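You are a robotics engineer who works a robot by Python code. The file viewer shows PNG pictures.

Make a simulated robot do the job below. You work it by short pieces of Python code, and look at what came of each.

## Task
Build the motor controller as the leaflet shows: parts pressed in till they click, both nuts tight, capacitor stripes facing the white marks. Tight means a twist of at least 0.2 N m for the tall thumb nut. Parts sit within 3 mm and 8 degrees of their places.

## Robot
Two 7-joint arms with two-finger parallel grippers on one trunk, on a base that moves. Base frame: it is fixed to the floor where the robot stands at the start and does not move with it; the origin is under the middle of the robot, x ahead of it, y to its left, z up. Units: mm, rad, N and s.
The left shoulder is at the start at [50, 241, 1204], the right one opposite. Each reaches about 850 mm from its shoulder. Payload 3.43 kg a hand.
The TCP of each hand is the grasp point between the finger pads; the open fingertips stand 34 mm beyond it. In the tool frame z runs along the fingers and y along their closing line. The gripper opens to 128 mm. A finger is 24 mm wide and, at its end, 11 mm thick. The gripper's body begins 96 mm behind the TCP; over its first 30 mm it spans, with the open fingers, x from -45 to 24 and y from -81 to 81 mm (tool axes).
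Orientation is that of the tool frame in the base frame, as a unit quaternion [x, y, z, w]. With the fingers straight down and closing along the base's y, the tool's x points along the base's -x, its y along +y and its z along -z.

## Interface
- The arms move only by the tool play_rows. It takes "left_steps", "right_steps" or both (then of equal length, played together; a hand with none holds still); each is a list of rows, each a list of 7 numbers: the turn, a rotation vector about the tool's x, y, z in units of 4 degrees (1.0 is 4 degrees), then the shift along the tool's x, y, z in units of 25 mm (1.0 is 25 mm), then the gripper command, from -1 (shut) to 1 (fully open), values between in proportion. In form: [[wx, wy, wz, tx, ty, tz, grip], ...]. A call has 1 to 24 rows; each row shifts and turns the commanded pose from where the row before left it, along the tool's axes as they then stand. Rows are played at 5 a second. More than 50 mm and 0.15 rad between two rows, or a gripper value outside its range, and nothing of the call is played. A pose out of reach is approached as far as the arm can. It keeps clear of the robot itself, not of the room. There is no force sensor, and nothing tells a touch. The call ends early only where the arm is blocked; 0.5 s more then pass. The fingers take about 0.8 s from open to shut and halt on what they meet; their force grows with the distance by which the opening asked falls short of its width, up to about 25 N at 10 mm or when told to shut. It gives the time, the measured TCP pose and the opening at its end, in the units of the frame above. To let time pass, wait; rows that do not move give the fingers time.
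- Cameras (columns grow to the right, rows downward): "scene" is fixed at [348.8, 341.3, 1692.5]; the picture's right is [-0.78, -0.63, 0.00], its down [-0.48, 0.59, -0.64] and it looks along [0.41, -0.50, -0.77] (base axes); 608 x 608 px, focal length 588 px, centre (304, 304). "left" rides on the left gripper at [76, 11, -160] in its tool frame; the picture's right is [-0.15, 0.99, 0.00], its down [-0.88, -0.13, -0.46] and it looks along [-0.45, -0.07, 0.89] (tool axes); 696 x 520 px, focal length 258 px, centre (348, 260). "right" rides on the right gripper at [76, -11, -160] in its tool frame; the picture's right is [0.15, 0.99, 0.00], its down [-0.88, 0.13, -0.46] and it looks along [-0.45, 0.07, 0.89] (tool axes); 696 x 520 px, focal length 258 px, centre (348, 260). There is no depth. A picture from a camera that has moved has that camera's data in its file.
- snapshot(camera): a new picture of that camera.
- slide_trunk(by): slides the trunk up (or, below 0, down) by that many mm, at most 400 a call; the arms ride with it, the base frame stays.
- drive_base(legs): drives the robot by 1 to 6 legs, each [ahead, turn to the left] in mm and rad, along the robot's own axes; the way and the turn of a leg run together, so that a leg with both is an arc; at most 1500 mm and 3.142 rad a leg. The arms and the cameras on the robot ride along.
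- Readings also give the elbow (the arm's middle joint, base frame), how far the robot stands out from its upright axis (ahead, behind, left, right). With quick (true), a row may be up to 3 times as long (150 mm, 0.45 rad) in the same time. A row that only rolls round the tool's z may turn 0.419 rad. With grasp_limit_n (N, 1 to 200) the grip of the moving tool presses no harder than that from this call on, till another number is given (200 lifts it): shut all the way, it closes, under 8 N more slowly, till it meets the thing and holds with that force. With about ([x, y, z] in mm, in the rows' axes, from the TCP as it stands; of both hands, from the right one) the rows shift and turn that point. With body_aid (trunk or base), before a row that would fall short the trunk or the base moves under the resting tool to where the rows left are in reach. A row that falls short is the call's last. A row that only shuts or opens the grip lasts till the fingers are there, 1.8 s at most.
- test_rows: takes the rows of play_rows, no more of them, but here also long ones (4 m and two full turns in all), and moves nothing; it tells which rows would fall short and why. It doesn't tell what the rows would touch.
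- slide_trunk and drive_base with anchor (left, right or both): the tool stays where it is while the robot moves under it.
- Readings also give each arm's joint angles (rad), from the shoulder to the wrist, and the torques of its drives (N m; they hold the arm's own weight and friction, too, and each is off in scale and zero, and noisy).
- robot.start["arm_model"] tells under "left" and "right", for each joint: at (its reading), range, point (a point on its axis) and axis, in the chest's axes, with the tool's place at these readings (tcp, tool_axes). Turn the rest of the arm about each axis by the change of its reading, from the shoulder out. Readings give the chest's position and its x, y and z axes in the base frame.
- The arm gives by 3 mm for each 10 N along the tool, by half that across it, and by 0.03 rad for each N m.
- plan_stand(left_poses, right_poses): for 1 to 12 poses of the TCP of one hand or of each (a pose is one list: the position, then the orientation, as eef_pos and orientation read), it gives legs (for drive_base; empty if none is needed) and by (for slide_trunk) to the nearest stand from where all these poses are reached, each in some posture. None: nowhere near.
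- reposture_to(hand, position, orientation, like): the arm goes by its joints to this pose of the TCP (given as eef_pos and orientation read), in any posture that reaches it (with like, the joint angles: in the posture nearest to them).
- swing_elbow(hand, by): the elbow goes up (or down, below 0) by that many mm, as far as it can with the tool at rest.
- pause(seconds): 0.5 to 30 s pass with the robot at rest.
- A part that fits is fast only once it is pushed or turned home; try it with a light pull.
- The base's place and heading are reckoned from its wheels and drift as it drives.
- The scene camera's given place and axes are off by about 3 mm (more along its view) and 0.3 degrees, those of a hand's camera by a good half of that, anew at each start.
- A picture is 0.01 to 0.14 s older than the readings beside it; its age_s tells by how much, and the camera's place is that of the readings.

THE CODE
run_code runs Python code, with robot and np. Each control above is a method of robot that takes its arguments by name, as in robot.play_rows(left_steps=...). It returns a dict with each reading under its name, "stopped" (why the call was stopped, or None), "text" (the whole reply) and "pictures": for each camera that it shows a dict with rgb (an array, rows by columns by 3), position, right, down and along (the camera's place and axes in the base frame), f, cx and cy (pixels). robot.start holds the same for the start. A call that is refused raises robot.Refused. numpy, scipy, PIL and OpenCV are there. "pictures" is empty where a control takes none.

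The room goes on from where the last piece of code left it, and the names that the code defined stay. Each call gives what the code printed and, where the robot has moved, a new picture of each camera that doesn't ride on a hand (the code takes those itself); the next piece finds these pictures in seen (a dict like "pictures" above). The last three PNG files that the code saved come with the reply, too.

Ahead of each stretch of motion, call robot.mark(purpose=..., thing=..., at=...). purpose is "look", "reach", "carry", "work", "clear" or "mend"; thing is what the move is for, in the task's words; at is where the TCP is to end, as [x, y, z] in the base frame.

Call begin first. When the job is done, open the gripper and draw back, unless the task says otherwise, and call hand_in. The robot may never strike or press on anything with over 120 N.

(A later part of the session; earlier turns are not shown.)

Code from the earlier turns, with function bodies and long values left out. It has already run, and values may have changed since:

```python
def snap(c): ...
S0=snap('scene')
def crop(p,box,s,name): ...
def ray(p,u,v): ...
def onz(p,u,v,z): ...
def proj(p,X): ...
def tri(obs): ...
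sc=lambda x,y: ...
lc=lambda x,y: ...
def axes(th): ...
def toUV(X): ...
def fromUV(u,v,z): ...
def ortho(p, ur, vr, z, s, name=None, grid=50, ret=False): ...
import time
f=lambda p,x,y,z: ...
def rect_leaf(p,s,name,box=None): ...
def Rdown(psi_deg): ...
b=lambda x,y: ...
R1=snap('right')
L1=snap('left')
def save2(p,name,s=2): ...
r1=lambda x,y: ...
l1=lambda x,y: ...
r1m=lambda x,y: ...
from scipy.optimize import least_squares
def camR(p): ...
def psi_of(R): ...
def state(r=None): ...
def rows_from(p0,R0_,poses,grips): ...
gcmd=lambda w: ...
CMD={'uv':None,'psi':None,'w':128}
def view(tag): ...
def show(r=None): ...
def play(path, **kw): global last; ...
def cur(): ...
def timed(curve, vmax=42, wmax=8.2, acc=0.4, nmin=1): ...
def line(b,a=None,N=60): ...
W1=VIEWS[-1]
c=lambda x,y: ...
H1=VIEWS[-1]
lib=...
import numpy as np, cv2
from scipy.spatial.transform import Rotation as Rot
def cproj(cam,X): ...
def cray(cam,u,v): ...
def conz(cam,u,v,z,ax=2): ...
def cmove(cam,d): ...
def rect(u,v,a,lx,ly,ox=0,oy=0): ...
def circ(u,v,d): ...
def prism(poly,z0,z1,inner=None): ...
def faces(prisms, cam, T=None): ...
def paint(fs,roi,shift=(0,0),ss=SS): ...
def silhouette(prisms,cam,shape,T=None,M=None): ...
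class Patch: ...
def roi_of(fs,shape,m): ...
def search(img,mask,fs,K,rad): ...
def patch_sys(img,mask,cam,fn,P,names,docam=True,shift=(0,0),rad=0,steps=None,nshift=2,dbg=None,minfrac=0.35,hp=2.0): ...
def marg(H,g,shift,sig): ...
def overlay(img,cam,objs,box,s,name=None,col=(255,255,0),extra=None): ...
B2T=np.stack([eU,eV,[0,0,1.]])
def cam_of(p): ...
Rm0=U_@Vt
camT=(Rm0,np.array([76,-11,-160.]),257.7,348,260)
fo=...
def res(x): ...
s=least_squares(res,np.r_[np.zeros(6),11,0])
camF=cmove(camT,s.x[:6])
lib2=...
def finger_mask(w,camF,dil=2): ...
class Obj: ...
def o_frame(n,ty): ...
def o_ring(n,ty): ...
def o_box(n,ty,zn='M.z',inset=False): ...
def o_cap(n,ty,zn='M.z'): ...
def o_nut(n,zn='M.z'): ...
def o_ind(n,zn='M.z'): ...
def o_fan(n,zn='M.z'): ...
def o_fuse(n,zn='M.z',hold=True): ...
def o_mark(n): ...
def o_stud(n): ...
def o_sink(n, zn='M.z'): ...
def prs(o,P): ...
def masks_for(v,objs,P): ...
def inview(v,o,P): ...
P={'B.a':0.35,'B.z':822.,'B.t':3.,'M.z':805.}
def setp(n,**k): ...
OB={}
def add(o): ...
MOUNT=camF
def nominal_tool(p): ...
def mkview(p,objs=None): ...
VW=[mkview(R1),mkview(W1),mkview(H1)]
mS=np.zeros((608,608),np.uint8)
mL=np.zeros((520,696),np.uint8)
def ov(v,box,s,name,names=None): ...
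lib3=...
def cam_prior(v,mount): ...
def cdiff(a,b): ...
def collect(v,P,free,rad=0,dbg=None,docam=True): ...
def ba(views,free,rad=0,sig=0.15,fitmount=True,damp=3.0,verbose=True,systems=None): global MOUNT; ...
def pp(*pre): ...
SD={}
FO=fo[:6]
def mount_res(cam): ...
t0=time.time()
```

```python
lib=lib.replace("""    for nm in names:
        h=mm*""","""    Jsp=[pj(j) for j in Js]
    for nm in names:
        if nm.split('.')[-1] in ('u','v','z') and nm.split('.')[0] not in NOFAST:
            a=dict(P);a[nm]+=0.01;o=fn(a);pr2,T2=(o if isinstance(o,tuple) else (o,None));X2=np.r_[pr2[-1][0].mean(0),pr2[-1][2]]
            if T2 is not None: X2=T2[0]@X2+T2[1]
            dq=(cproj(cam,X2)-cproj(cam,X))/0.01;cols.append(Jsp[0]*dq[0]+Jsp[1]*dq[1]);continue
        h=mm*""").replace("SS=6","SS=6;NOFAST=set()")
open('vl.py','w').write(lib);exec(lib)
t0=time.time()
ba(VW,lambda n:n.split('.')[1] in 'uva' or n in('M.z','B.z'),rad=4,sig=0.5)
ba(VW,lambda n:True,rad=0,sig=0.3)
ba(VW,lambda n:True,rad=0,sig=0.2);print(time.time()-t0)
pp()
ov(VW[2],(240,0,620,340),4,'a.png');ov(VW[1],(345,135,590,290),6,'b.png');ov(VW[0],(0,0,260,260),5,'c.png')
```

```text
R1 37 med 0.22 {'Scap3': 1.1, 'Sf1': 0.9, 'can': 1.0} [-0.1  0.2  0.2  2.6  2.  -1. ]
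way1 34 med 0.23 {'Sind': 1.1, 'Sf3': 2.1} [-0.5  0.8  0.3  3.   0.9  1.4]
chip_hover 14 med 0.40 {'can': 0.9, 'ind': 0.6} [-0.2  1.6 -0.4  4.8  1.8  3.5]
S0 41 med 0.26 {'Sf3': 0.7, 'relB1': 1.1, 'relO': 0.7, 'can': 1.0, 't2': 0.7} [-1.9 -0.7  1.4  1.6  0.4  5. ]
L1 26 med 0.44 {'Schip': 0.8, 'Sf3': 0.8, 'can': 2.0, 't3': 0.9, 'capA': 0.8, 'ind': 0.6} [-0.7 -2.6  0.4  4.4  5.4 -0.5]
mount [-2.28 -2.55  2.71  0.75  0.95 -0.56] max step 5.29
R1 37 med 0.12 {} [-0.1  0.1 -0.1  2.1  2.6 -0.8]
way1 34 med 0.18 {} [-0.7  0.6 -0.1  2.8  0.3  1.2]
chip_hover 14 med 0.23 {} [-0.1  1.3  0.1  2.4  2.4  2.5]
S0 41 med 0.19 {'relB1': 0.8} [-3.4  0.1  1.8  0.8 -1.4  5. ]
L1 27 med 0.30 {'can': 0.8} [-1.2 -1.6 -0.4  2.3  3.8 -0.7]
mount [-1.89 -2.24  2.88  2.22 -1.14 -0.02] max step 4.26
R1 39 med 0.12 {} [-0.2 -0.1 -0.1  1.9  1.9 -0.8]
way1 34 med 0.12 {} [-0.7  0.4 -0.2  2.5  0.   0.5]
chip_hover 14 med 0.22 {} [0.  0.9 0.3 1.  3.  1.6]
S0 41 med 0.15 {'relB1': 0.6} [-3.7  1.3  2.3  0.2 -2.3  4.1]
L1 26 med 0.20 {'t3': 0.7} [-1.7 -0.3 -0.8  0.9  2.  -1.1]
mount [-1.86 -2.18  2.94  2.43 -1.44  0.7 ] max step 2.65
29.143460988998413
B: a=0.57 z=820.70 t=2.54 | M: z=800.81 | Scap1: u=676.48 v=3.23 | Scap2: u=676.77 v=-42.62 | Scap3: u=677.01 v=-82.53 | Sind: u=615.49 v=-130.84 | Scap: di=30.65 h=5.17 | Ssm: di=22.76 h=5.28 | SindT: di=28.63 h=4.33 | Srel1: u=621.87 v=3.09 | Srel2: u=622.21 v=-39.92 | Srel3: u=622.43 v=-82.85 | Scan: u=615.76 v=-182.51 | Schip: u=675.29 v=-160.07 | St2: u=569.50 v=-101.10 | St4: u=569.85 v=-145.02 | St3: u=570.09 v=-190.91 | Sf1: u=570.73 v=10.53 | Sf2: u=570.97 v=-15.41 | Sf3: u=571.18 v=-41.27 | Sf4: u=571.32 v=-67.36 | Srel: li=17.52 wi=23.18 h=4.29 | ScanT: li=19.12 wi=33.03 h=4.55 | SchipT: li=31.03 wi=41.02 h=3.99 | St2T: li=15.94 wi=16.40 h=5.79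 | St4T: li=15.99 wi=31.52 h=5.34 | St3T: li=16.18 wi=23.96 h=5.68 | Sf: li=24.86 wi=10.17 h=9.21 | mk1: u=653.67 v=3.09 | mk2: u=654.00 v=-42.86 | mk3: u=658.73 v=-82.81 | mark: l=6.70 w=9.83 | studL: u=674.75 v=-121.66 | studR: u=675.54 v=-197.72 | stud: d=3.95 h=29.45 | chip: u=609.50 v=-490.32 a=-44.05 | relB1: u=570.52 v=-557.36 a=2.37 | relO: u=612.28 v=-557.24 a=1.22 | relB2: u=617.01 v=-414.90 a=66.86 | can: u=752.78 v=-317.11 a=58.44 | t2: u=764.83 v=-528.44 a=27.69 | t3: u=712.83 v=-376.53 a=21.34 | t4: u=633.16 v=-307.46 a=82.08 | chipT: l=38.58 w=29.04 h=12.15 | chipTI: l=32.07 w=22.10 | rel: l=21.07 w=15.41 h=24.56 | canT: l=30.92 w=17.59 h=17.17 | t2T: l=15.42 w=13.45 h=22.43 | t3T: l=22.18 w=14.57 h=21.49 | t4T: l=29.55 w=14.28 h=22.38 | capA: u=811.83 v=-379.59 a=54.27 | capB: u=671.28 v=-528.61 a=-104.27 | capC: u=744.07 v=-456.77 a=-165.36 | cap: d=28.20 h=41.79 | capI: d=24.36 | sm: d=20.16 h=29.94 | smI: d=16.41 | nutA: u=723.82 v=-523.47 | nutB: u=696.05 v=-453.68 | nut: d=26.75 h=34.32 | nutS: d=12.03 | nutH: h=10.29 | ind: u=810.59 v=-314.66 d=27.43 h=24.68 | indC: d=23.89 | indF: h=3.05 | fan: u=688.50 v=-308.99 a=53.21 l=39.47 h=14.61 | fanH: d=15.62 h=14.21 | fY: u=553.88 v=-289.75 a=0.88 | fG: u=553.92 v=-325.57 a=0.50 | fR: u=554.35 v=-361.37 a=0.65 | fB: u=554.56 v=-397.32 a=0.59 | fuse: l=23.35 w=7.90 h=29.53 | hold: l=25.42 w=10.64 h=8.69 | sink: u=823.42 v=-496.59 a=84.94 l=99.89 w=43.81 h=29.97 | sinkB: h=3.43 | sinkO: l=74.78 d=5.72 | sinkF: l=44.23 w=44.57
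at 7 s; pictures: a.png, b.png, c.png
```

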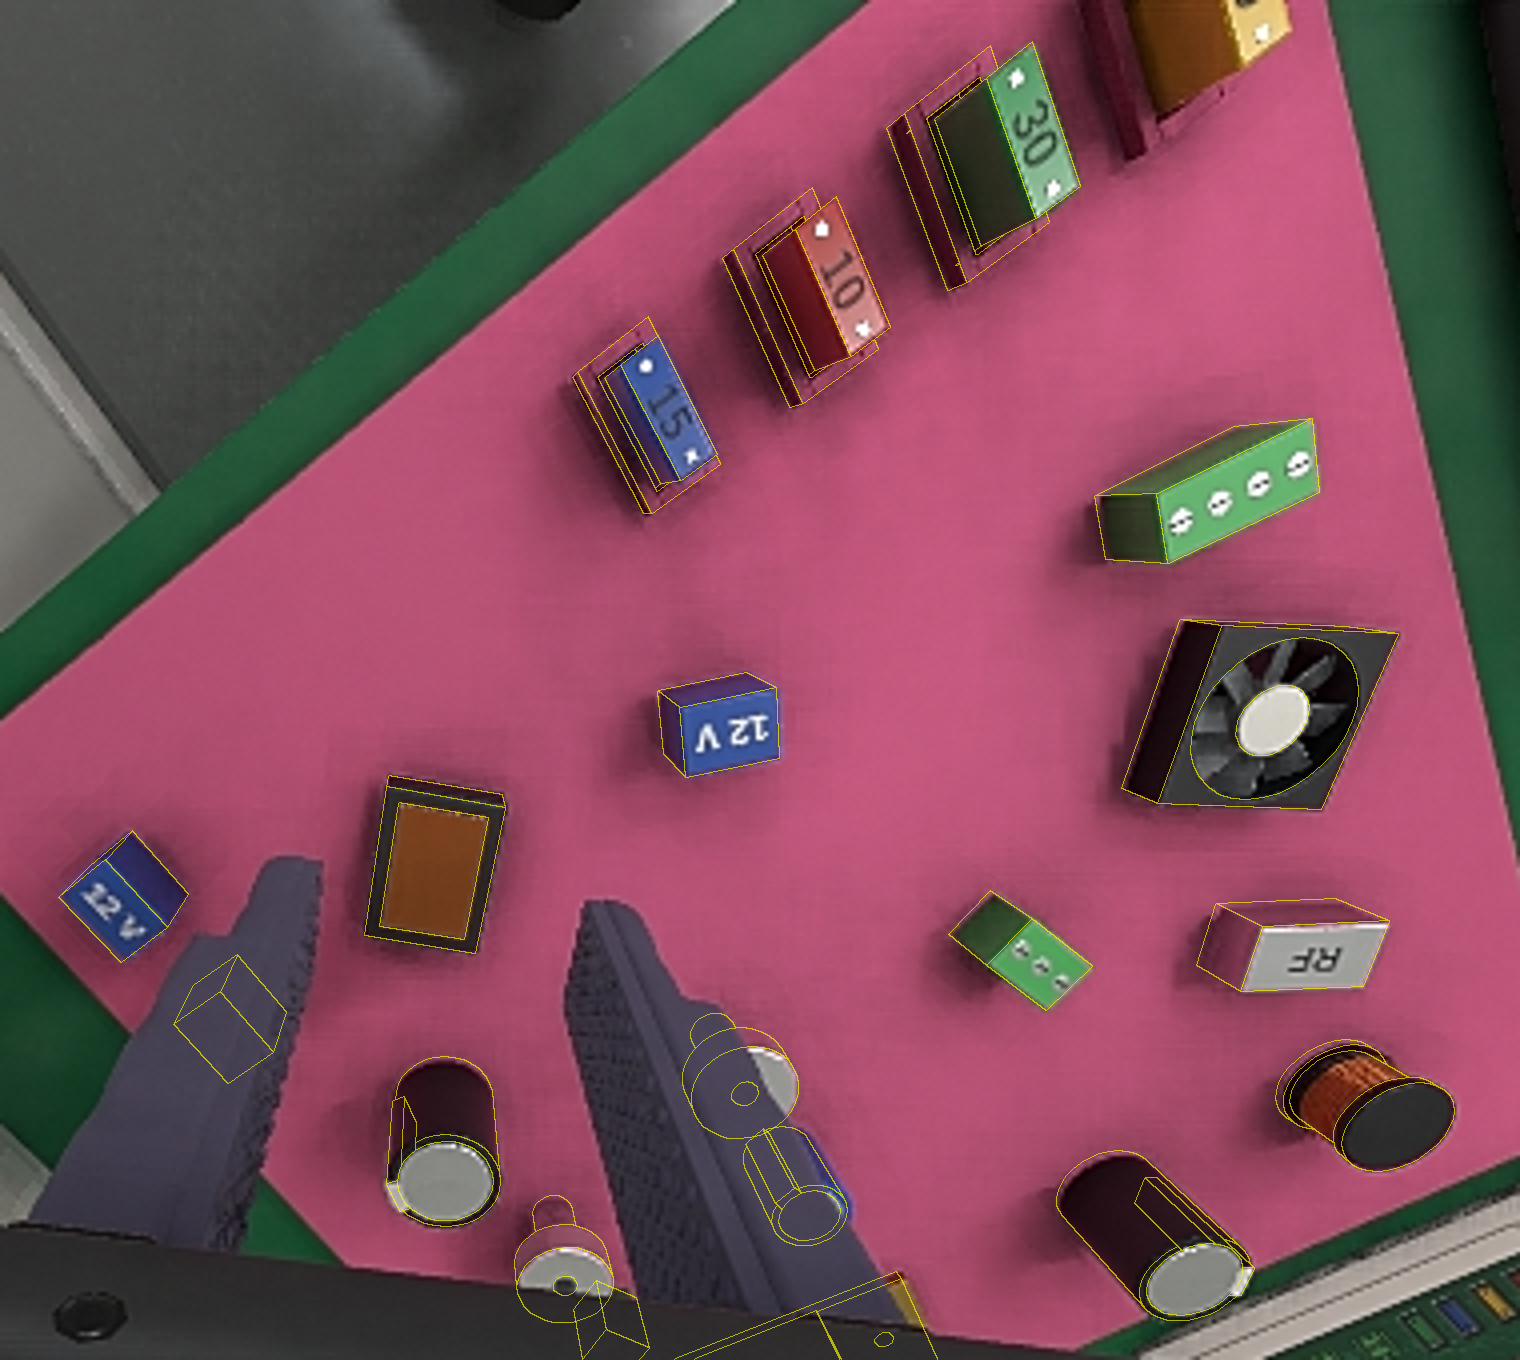

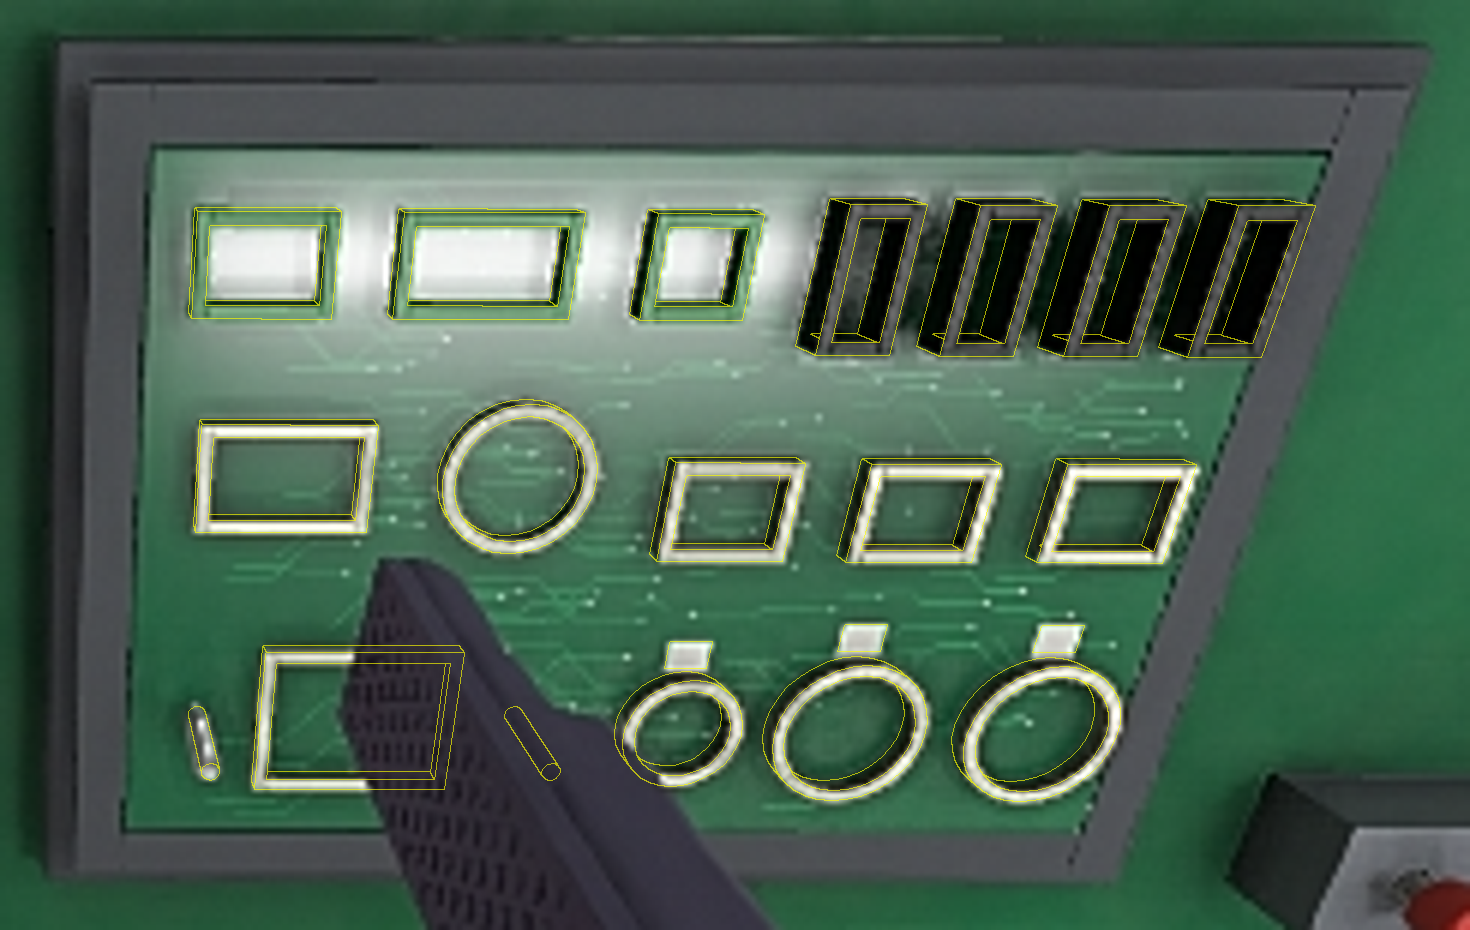

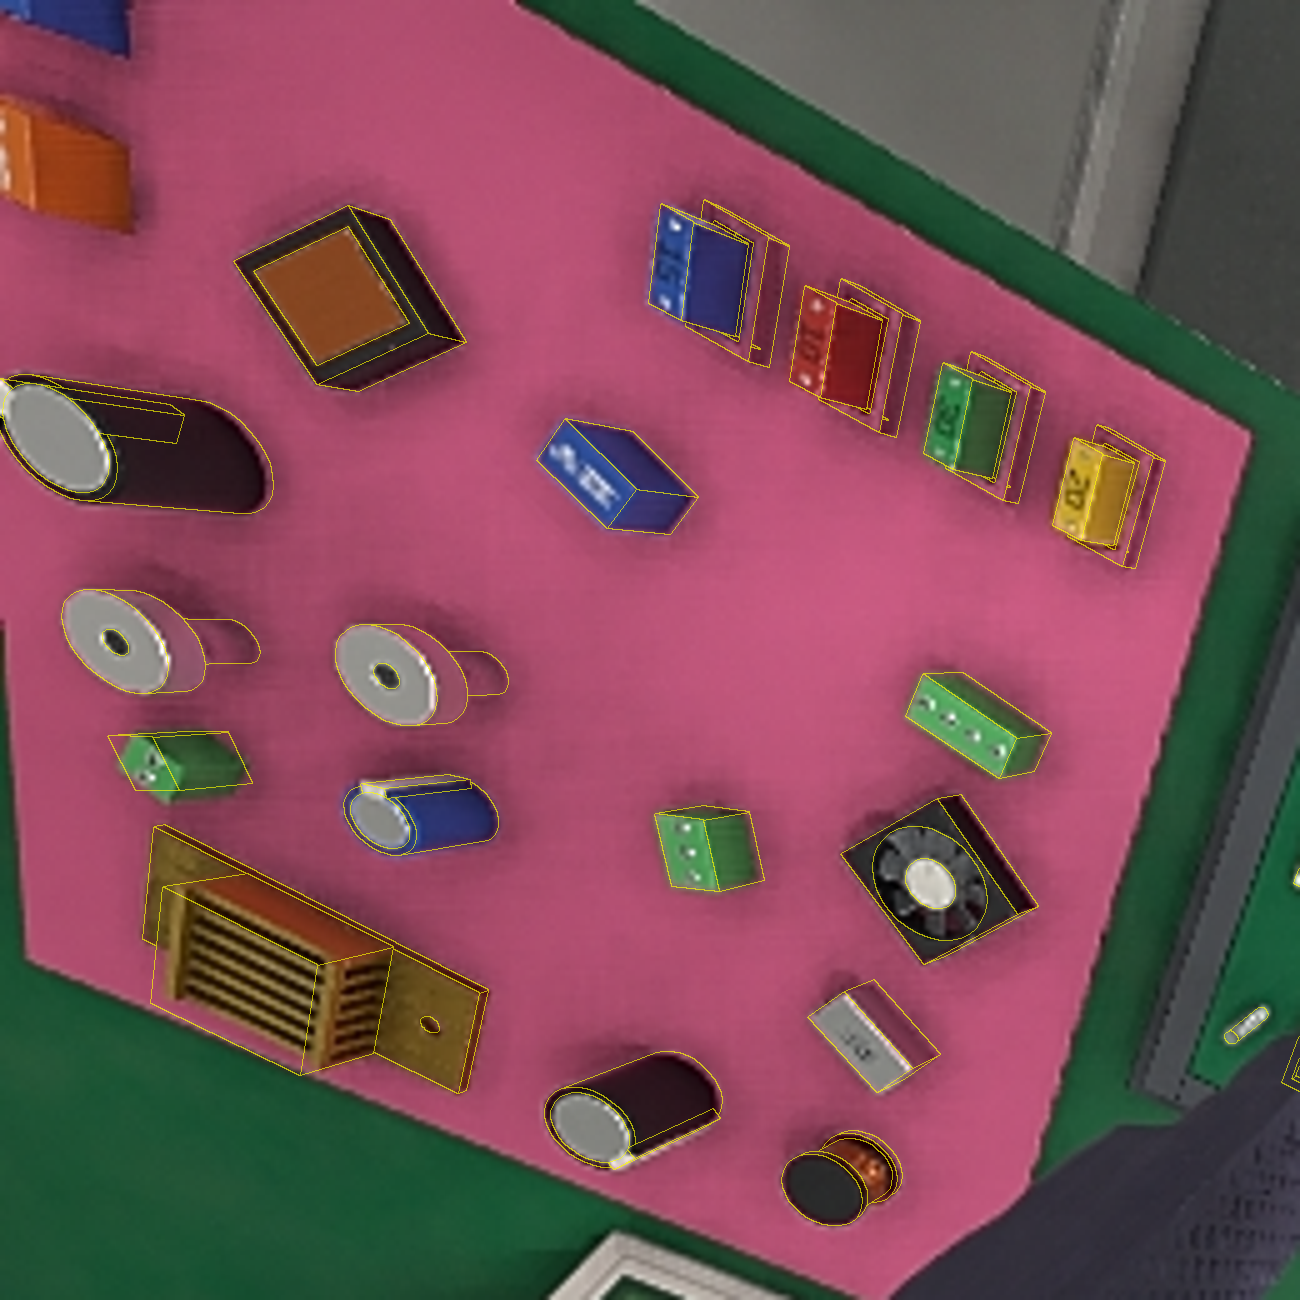

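```python
setp('t2',a=60);setp('t2T',l=14.3,w=14.3);setp('sinkF',l=40,w=42)
ba(VW,lambda n:True,rad=0,sig=0.2,verbose=False)
ba(VW,lambda n:True,rad=0,sig=0.15,verbose=False)
ba(VW,lambda n:True,rad=0,sig=0.15)
pp()
def tool_of(v):
    Rt=v['cam'][0]@MOUNT[0].T;tt=v['cam'][1]-Rt@MOUNT[1]
    return Rt,tt
def tpose(v):
    Rt,tt=tool_of(v);psi=np.degrees(np.arctan2(-Rt[1,0],-Rt[0,0]));c=v['p'].get('cmd')
    if c: psi=c['psi']+(psi-c['psi']+180)%360-180
    return np.r_[tt,psi],np.degrees(Rt[:2,2])
for v in VW[1:3]:
    print(tpose(v),v['p']['cmd'])
print({k:round(SD[k],2) for k in ['M.z','B.z','chip.u','chip.v','chipT.h']})
crop(R1,(20,155,110,225),14,'a.png');crop(S0,(228,256,282,306),20,'b.png')
```

```text
R1 39 med 0.07 {} [-0.1 -0.1 -0.1  2.1  1.  -1.2]
way1 34 med 0.09 {} [-0.4 -0.  -0.1  2.2 -0.3  0.1]
chip_hover 14 med 0.09 {'ind': 1.8} [ 0.3  0.3  0.1 -1.5  3.8  0.2]
S0 41 med 0.09 {} [-2.3  3.2  3.8 -0.6 -1.3  2.9]
L1 27 med 0.15 {'studR': 0.7, 'ind': 0.6} [ 0.4  0.8 -0.   1.2  5.2 -1.6]
mount [-2.29 -2.02  3.14  3.03 -0.08  1.57] max step 1.75
B: a=0.45 z=818.96 t=2.54 | M: z=800.57 | Scap1: u=677.69 v=3.42 | Scap2: u=677.95 v=-42.62 | Scap3: u=678.06 v=-82.70 | Sind: u=616.36 v=-131.13 | Scap: di=30.78 h=5.11 | Ssm: di=22.87 h=5.47 | SindT: di=28.79 h=4.10 | Srel1: u=622.61 v=3.12 | Srel2: u=622.91 v=-39.97 | Srel3: u=623.11 v=-82.95 | Scan: u=616.59 v=-182.99 | Schip: u=676.58 v=-160.65 | St2: u=570.15 v=-101.21 | St4: u=570.45 v=-145.27 | St3: u=570.69 v=-191.35 | Sf1: u=571.52 v=10.88 | Sf2: u=571.70 v=-15.19 | Sf3: u=571.92 v=-41.16 | Sf4: u=572.03 v=-67.19 | Srel: li=17.30 wi=23.28 h=4.98 | ScanT: li=19.27 wi=33.31 h=4.44 | SchipT: li=31.24 wi=41.30 h=3.24 | St2T: li=16.05 wi=16.50 h=6.15 | St4T: li=16.05 wi=31.63 h=5.84 | St3T: li=16.24 wi=24.10 h=5.95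 | Sf: li=25.00 wi=10.22 h=9.19 | mk1: u=654.69 v=3.31 | mk2: u=654.91 v=-42.86 | mk3: u=659.62 v=-82.97 | mark: l=6.78 w=9.95 | studL: u=675.53 v=-121.86 | studR: u=676.13 v=-198.08 | stud: d=3.63 h=30.59 | chip: u=609.71 v=-491.68 a=-44.36 | relB1: u=570.46 v=-558.83 a=2.90 | relO: u=612.37 v=-558.80 a=0.72 | relB2: u=617.27 v=-416.04 a=66.62 | can: u=754.52 v=-318.29 a=58.30 | t2: u=766.42 v=-529.08 a=68.49 | t3: u=713.59 v=-377.88 a=21.21 | t4: u=633.88 v=-308.50 a=82.15 | chipT: l=38.99 w=29.28 h=11.43 | chipTI: l=32.23 w=22.06 | rel: l=21.18 w=15.32 h=24.17 | canT: l=31.14 w=17.69 h=14.74 | t2T: l=14.23 w=14.46 h=20.86 | t3T: l=22.35 w=14.63 h=20.45 | t4T: l=29.60 w=14.34 h=21.02 | capA: u=813.66 v=-381.31 a=56.95 | capB: u=672.26 v=-531.20 a=-104.51 | capC: u=744.63 v=-457.88 a=-165.59 | cap: d=28.46 h=39.70 | capI: d=24.59 | sm: d=20.33 h=29.52 | smI: d=16.54 | nutA: u=724.18 v=-524.82 | nutB: u=696.48 v=-454.76 | nut: d=26.86 h=33.77 | nutS: d=12.57 | nutH: h=10.33 | ind: u=811.21 v=-315.45 d=27.44 h=24.52 | indC: d=24.59 | indF: h=2.80 | fan: u=689.32 v=-310.18 a=53.05 l=39.50 h=13.43 | fanH: d=15.69 h=12.90 | fY: u=554.26 v=-290.65 a=1.00 | fG: u=554.37 v=-326.51 a=0.10 | fR: u=554.68 v=-362.53 a=0.21 | fB: u=554.80 v=-398.57 a=0.61 | fuse: l=23.34 w=7.88 h=28.39 | hold: l=25.54 w=10.99 h=7.22 | sink: u=823.82 v=-496.98 a=84.68 l=99.71 w=44.11 h=29.42 | sinkB: h=4.03 | sinkO: l=74.17 d=4.85 | sinkF: l=40.98 w=44.79
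(array([ 589.37678105, -239.60967821,  998.3050578 ,   -7.81001018]), array([-0.04357419,  0.13037206])) {'uv': array([ 590., -240., 1000.]), 'psi': np.float64(-8.0), 'w': np.float64(80.0)}
(array([ 606.65692371, -486.07646756,  904.25081285,  -42.94465558]), array([-0.17853015, -0.13646922])) {'uv': array([ 606., -486.,  905.]), 'psi': np.float64(-43.0), 'w': np.float64(50.0)}
{'M.z': np.float64(0.88), 'B.z': np.float64(0.9), 'chip.u': np.float64(0.51), 'chip.v': np.float64(0.54), 'chipT.h': np.float64(0.12)}
at 7 s; pictures: a.png, b.png
```

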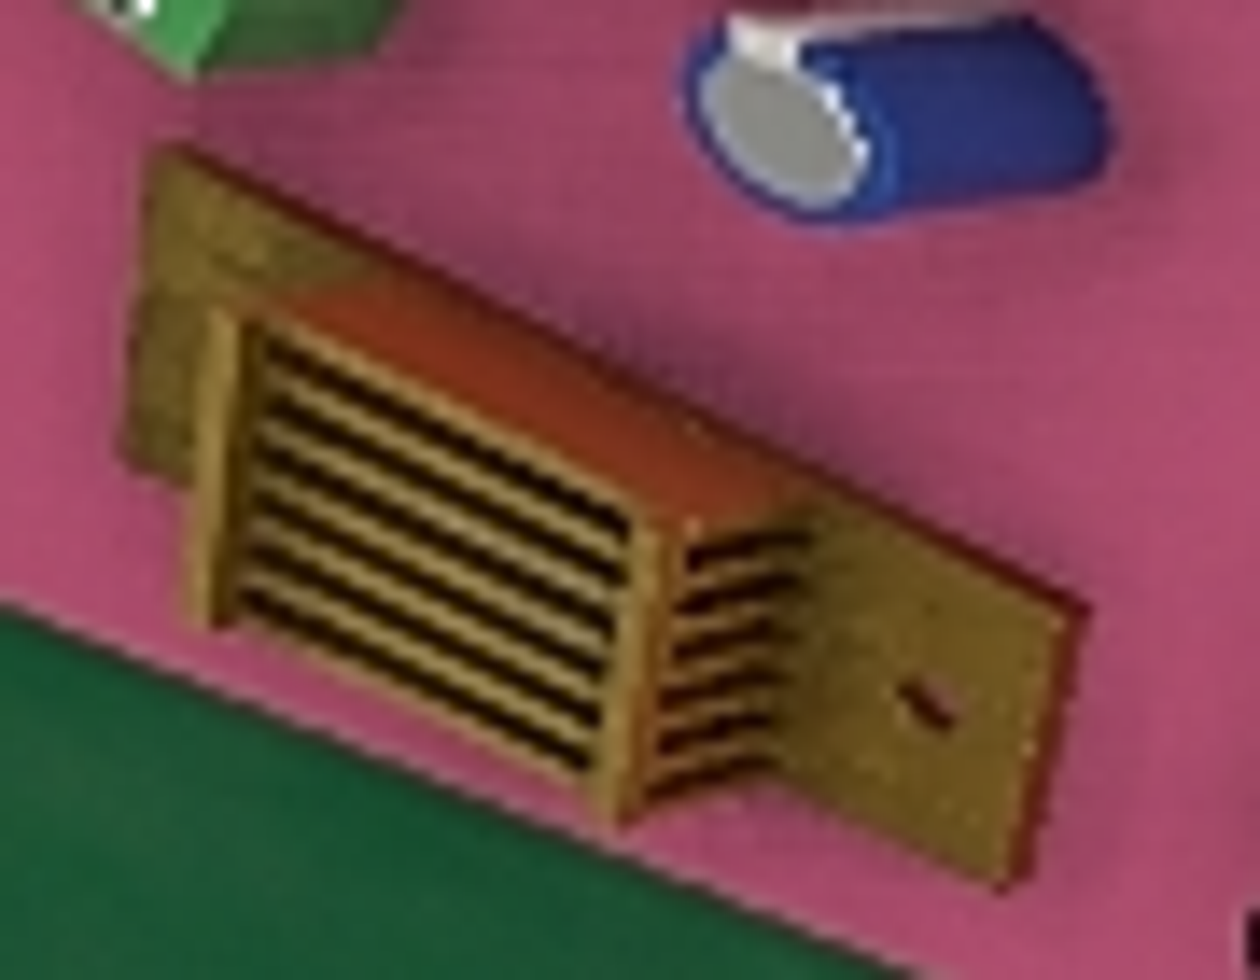

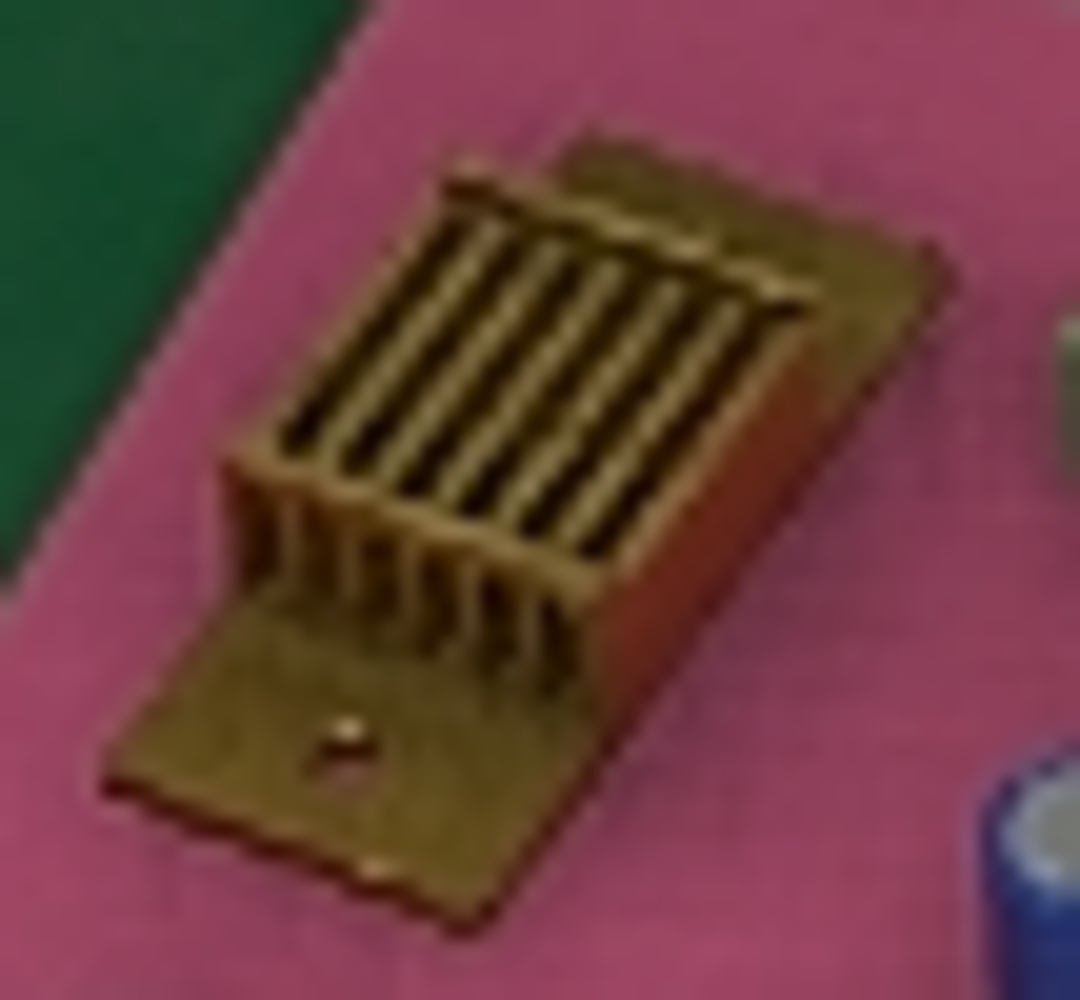

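```python
ONMAT=['chip','sink','nutA','nutB','fan','capA','capB','capC','relB1','relO','relB2','can','ind','fR','fY','fB','fG','t2','t3','t4']
def gpath(path,w):
    for x in path: x[4]=w
    return path
def newview(tag,objs=None,occl=()):
    p=view(tag);v=mkview(p,objs);v['cam0']=v['cam'];v['occl']=list(occl);VW.append(v);return v
def loc(v,free=lambda n:False,rad=3,n=2,sig=0.15,verbose=True):
    ba([v],free,rad=rad,sig=0.3,fitmount=False,verbose=False)
    for i in range(n): ba([v],free,rad=0,sig=sig,fitmount=False,verbose=verbose and i==n-1)
    tp,tilt=tpose(v);c=v['p']['cmd'];off=tp-np.r_[c['uv'],c['psi']];v['off']=off
    print('tool',tp.round(2),'tilt',tilt.round(2),'minus cmd',off.round(2));return off
play(gpath(timed(line([609.2,-491.6,853,-44.4,42]),vmax=25),42))
v=newview('chip_low');off=loc(v)
ov(v,(250,130,470,330),6,'a.png')
```

```text
t 8.9 tcp [ 608.8 -491.   851.3] psi -43.88 tilt [ 0.1  -0.06] w 42.1 elbow [ 345. -530. 1218.] chest z 1200.3 stop None
   q [1.325, 1.932, -1.785, 1.81, -1.592, 1.119, -2.152] tau [0.16, 2.92, 5.86, -1.09, -0.12, -0.25, 0.0]
chip_low 11 med 0.11 {'ind': 0.9} [ 0.2  0.  -0.6 -2.6  2.4  0.2]
mount [-2.29 -2.02  3.14  3.03 -0.08  1.57] 
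tool [ 608.71 -491.19  850.93  -44.03] tilt [-0.23 -0.21] minus cmd [-0.49  0.41 -2.07  0.37]
at 9 s; pictures: scene, a.png
```

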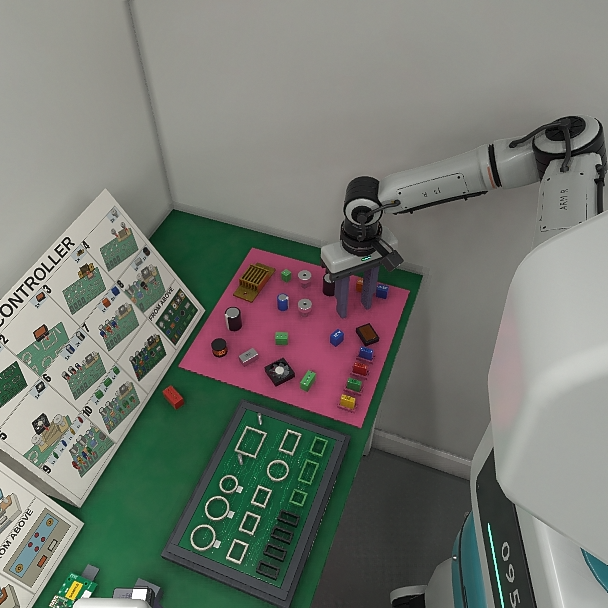

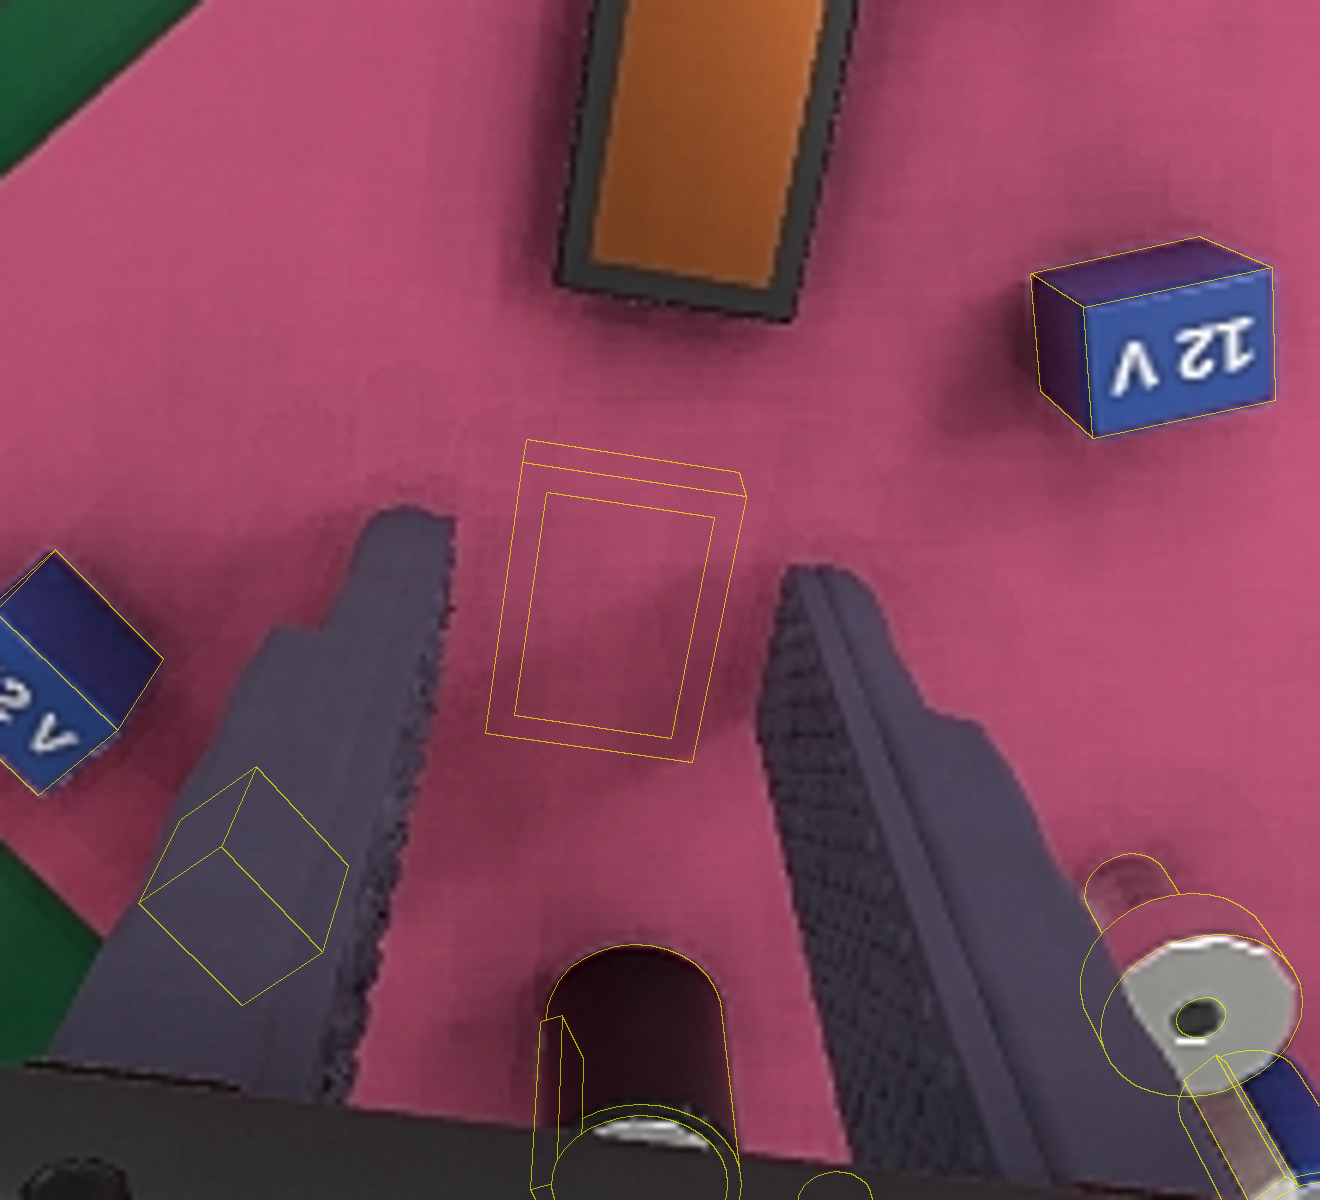

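```python
S2=seen['scene']
q=conz(v['cam'],250+715/6,130+90/6,812);print(q)
P['chip_old.u']=P['chip.u']
for w_ in VW[:-1]:
    w_['objs']=[n for n in w_['objs'] if n!='chip']
setp('chip',u=q[0],v=q[1])
ov(v,(0,0,696,400),2,'a.png')
crop(S2,(170,235,420,435),5,'b.png')
```

```text
[ 563.23020699 -444.11396423  812.        ]
at 9 s; pictures: a.png, b.png
```

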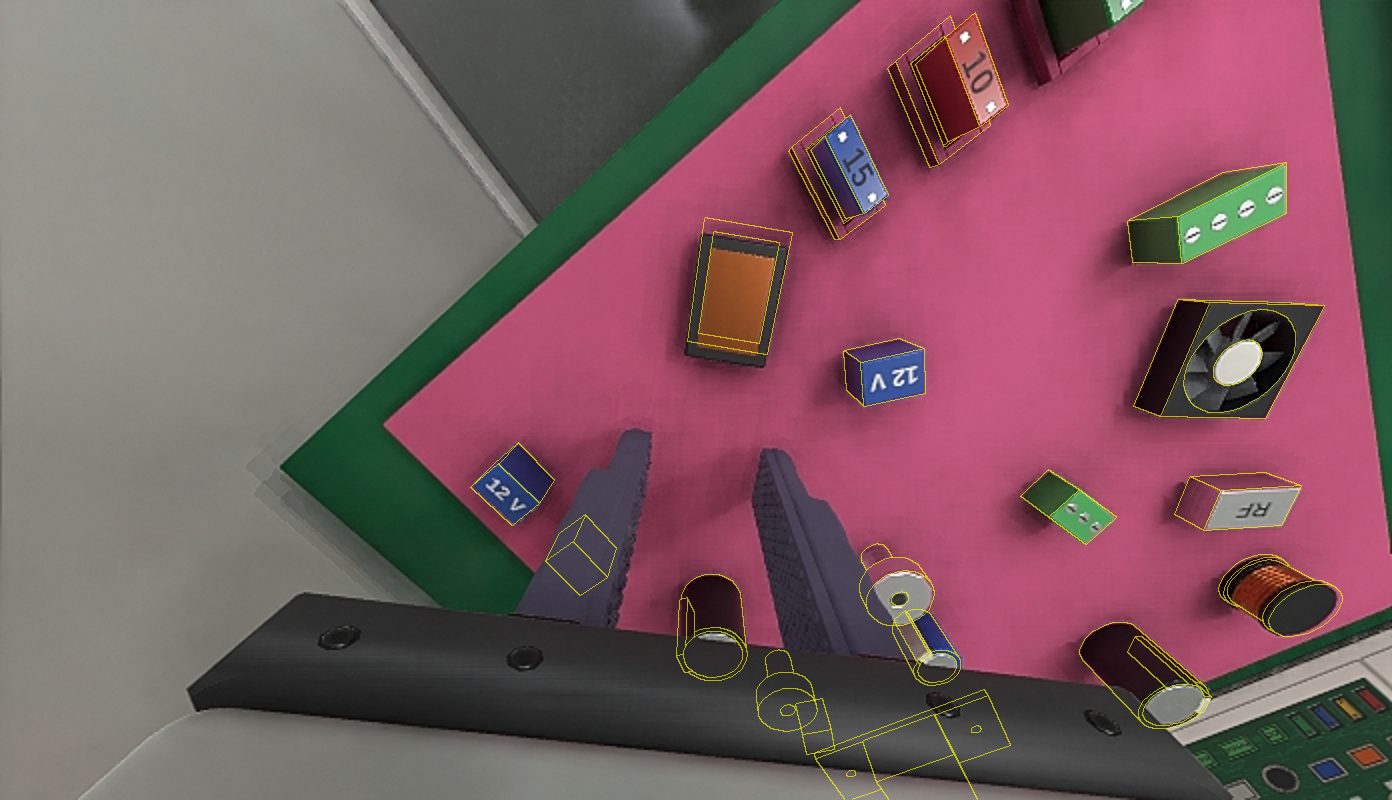

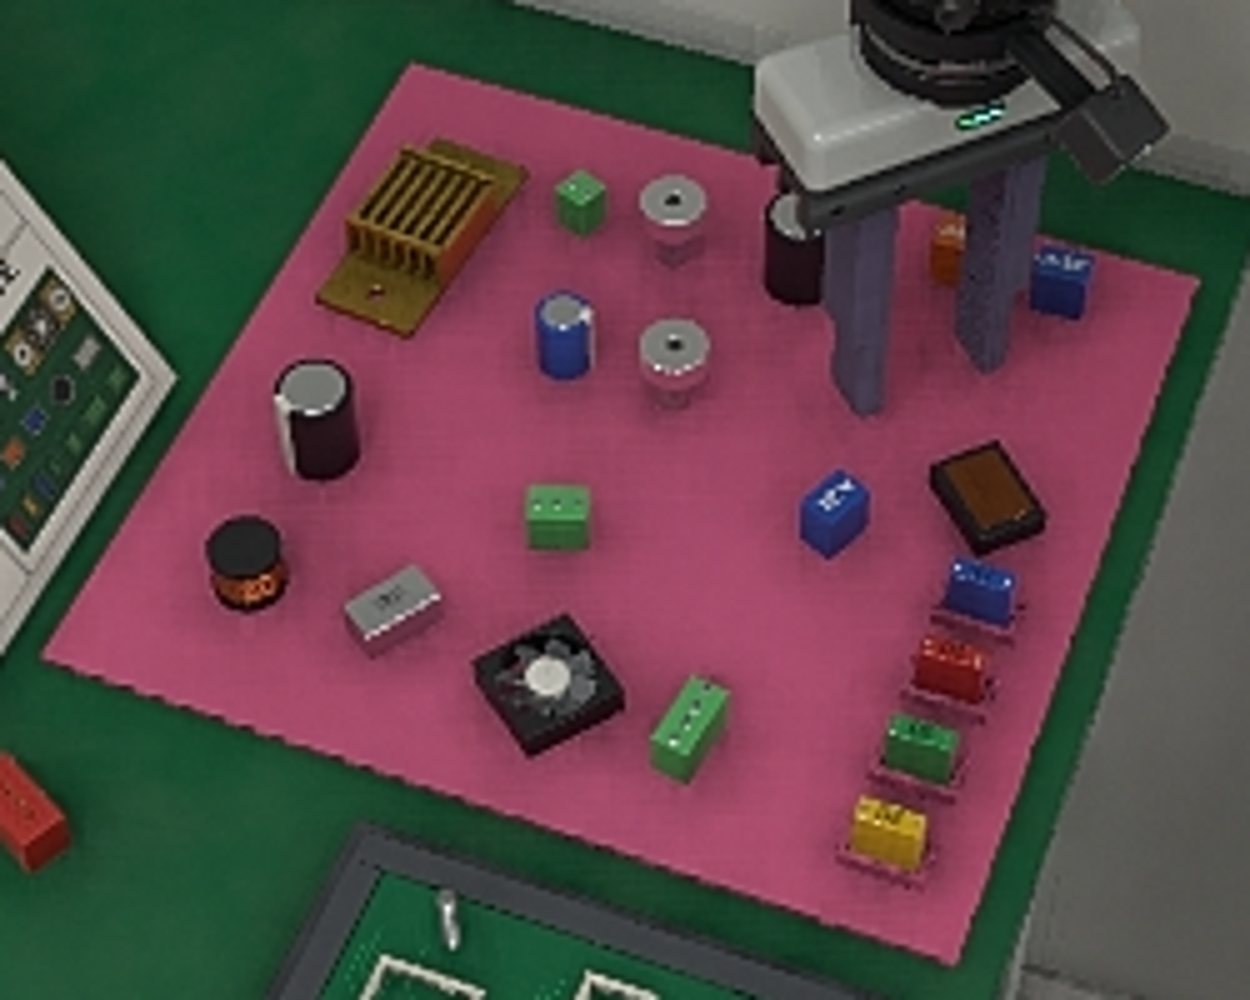

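```python
setp('chip',u=566,v=-447)
for w_ in VW: w_['objs']=[n for n in w_['objs'] if n!='ind']; w_['occl']=['ind']
ba([v],lambda n:n in('chip.u','chip.v','chip.a'),rad=5,sig=0.3,fitmount=False)
ba(VW,lambda n:True,rad=0,sig=0.15,verbose=False)
ba(VW,lambda n:True,rad=0,sig=0.15)
pp('B','M','chip','chipT','SchipT','Schip')
print({k:round(SD[k],2) for k in ['M.z','B.z','chip.u','chip.v','chipT.h']})
for w_ in VW:
    if w_['kind']=='right' and 'cmd' in w_['p']: print(tpose(w_),w_['p']['cmd'])
ov(v,(320,90,420,200),10,'a.png')
```

```text
chip_low 10 med 0.11 {} [ 0.2 -0.  -0.6 -2.3  2.2  0.1]
mount [-2.29 -2.02  3.14  3.03 -0.08  1.57] max step 0.78
R1 37 med 0.07 {} [ 0.  -0.2 -0.1  2.3  0.6 -1.3]
way1 33 med 0.08 {} [-0.4 -0.1 -0.   2.3 -1.1  0. ]
chip_hover 12 med 0.08 {} [ 0.3  0.3  0.3 -0.5  3.3 -0.1]
S0 39 med 0.10 {} [-2.2  2.7  4.  -0.2 -1.6  2.6]
L1 25 med 0.11 {'studR': 0.7} [ 0.8  0.7 -0.6  0.5  5.1 -2. ]
chip_low 10 med 0.04 {} [ 0.1 -0.  -0.3 -1.4  1.8 -0.3]
mount [-2.36 -1.95  3.2   3.31  0.1   1.94] max step 1.54
B: a=0.45 z=819.11 t=2.52 | M: z=801.17 | Schip: u=676.78 v=-160.82 | SchipT: li=31.27 wi=41.32 h=3.34 | chip: u=566.40 v=-447.54 a=-44.26 | chipT: l=40.27 w=30.15 h=10.91
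{'M.z': np.float64(0.81), 'B.z': np.float64(0.85), 'chip.u': np.float64(0.44), 'chip.v': np.float64(0.44), 'chipT.h': np.float64(0.77)}
(array([ 589.49833467, -239.6475868 ,  998.41017225,   -7.81490661]), array([0.00371547, 0.13966973])) {'uv': array([ 590., -240., 1000.]), 'psi': np.float64(-8.0), 'w': np.float64(80.0)}
(array([ 606.70541188, -485.97445442,  904.44244719,  -42.96123917]), array([-0.15275427, -0.08136978])) {'uv': array([ 606., -486.,  905.]), 'psi': np.float64(-43.0), 'w': np.float64(50.0)}
(array([ 608.67984226, -491.08154457,  851.24391851,  -44.05938041]), array([-0.19252657, -0.13736179])) {'uv': array([ 609.2, -491.6,  853. ]), 'psi': np.float64(-44.4), 'w': np.float64(42.0)}
at 9 s; pictures: a.png
```

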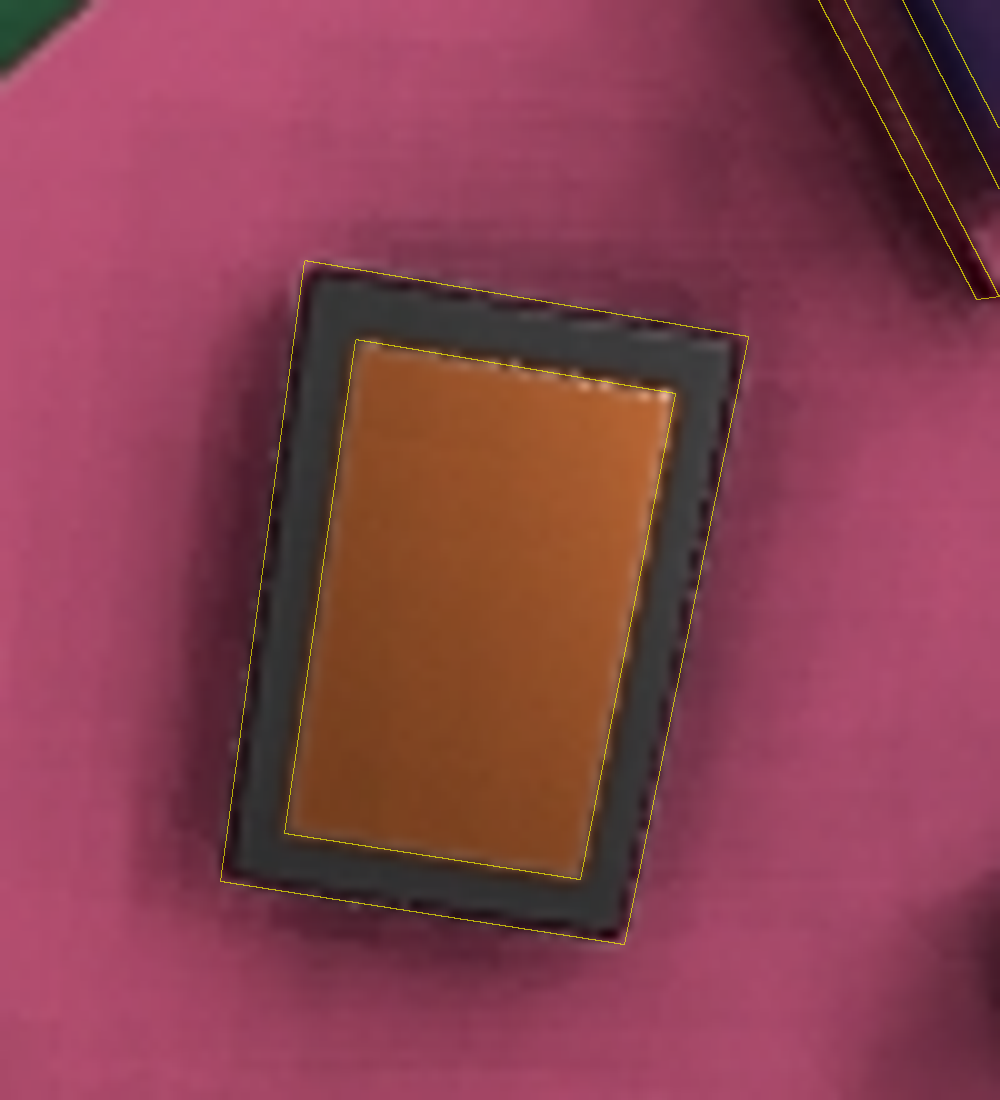

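```python
setp('chipT',l=39,w=29.2,h=11.0)
from scipy.interpolate import BSpline
def bez(pts,N=120):
    # smooth curve through the ends, rounded at the inner control points
    pts=np.array(pts,float);n=len(pts);k=min(2,n-1)
    t=np.r_[[0]*k,np.linspace(0,1,n-k+1),[1]*k]
    return BSpline(t,pts,k)(np.linspace(0,1,N))
def mark(purpose,thing,uvz): robot.mark(purpose=purpose,thing=thing,at=[round(float(x),1) for x in fromUV(*uvz[:3])])
off=tpose(v)[0]-np.r_[CMD['uv'],CMD['psi']]
tgt=np.array([P['chip.u'],P['chip.v'],P['M.z']+5.3+34,P['chip.a']])-off
print(tgt)
mark('reach','power chip',tgt)
c0=cur();T=np.r_[tgt,42]
up=np.array([0,0,1,0,0.])
path=timed(bez([c0,T+up*16,T+up*15,T]),vmax=20)
print(np.round(path,1))
play(gpath(path,42))
v=newview('chip_pre',[n for n in OB if n!='ind'],['ind']);off=loc(v,lambda n:n in('chip.u','chip.v','chip.a'))
pp('chip')
ov(v,(250,130,470,330),6,'a.png')
```

```text
[ 566.91832168 -448.05989097  842.2230472   -44.59921576]
[[ 604.7 -487.   853.6  -44.4   42. ]
 [ 595.7 -477.7  854.6  -44.5   42. ]
 [ 584.5 -466.2  856.   -44.5   42. ]
 [ 573.3 -454.6  857.2  -44.6   42. ]
 [ 566.9 -448.1  853.9  -44.6   42. ]
 [ 566.9 -448.1  845.6  -44.6   42. ]
 [ 566.9 -448.1  842.2  -44.6   42. ]]
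t 10.5 tcp [ 567.6 -447.4  840.5] psi -44.49 tilt [-0.16 -0.04] w 42.1 elbow [ 319. -531. 1226.] chest z 1201.1 stop None
   q [1.295, 2.007, -1.836, 2.039, -1.707, 1.061, -1.963] tau [-0.59, 3.45, 5.91, -0.1, 0.0, -0.22, -0.04]
chip_pre 9 med 0.15 {} [-1.3  1.1 -0.8 -1.4 -2.9 -1.1]
mount [-2.36 -1.95  3.2   3.31  0.1   1.94] max step 0.07
tool [ 566.52 -446.9   840.08  -44.6 ] tilt [ 0.02 -0.09] minus cmd [-0.39  1.16 -2.14 -0.  ]
chip: u=565.95 v=-446.98 a=-44.46
at 11 s; pictures: scene, a.png
```

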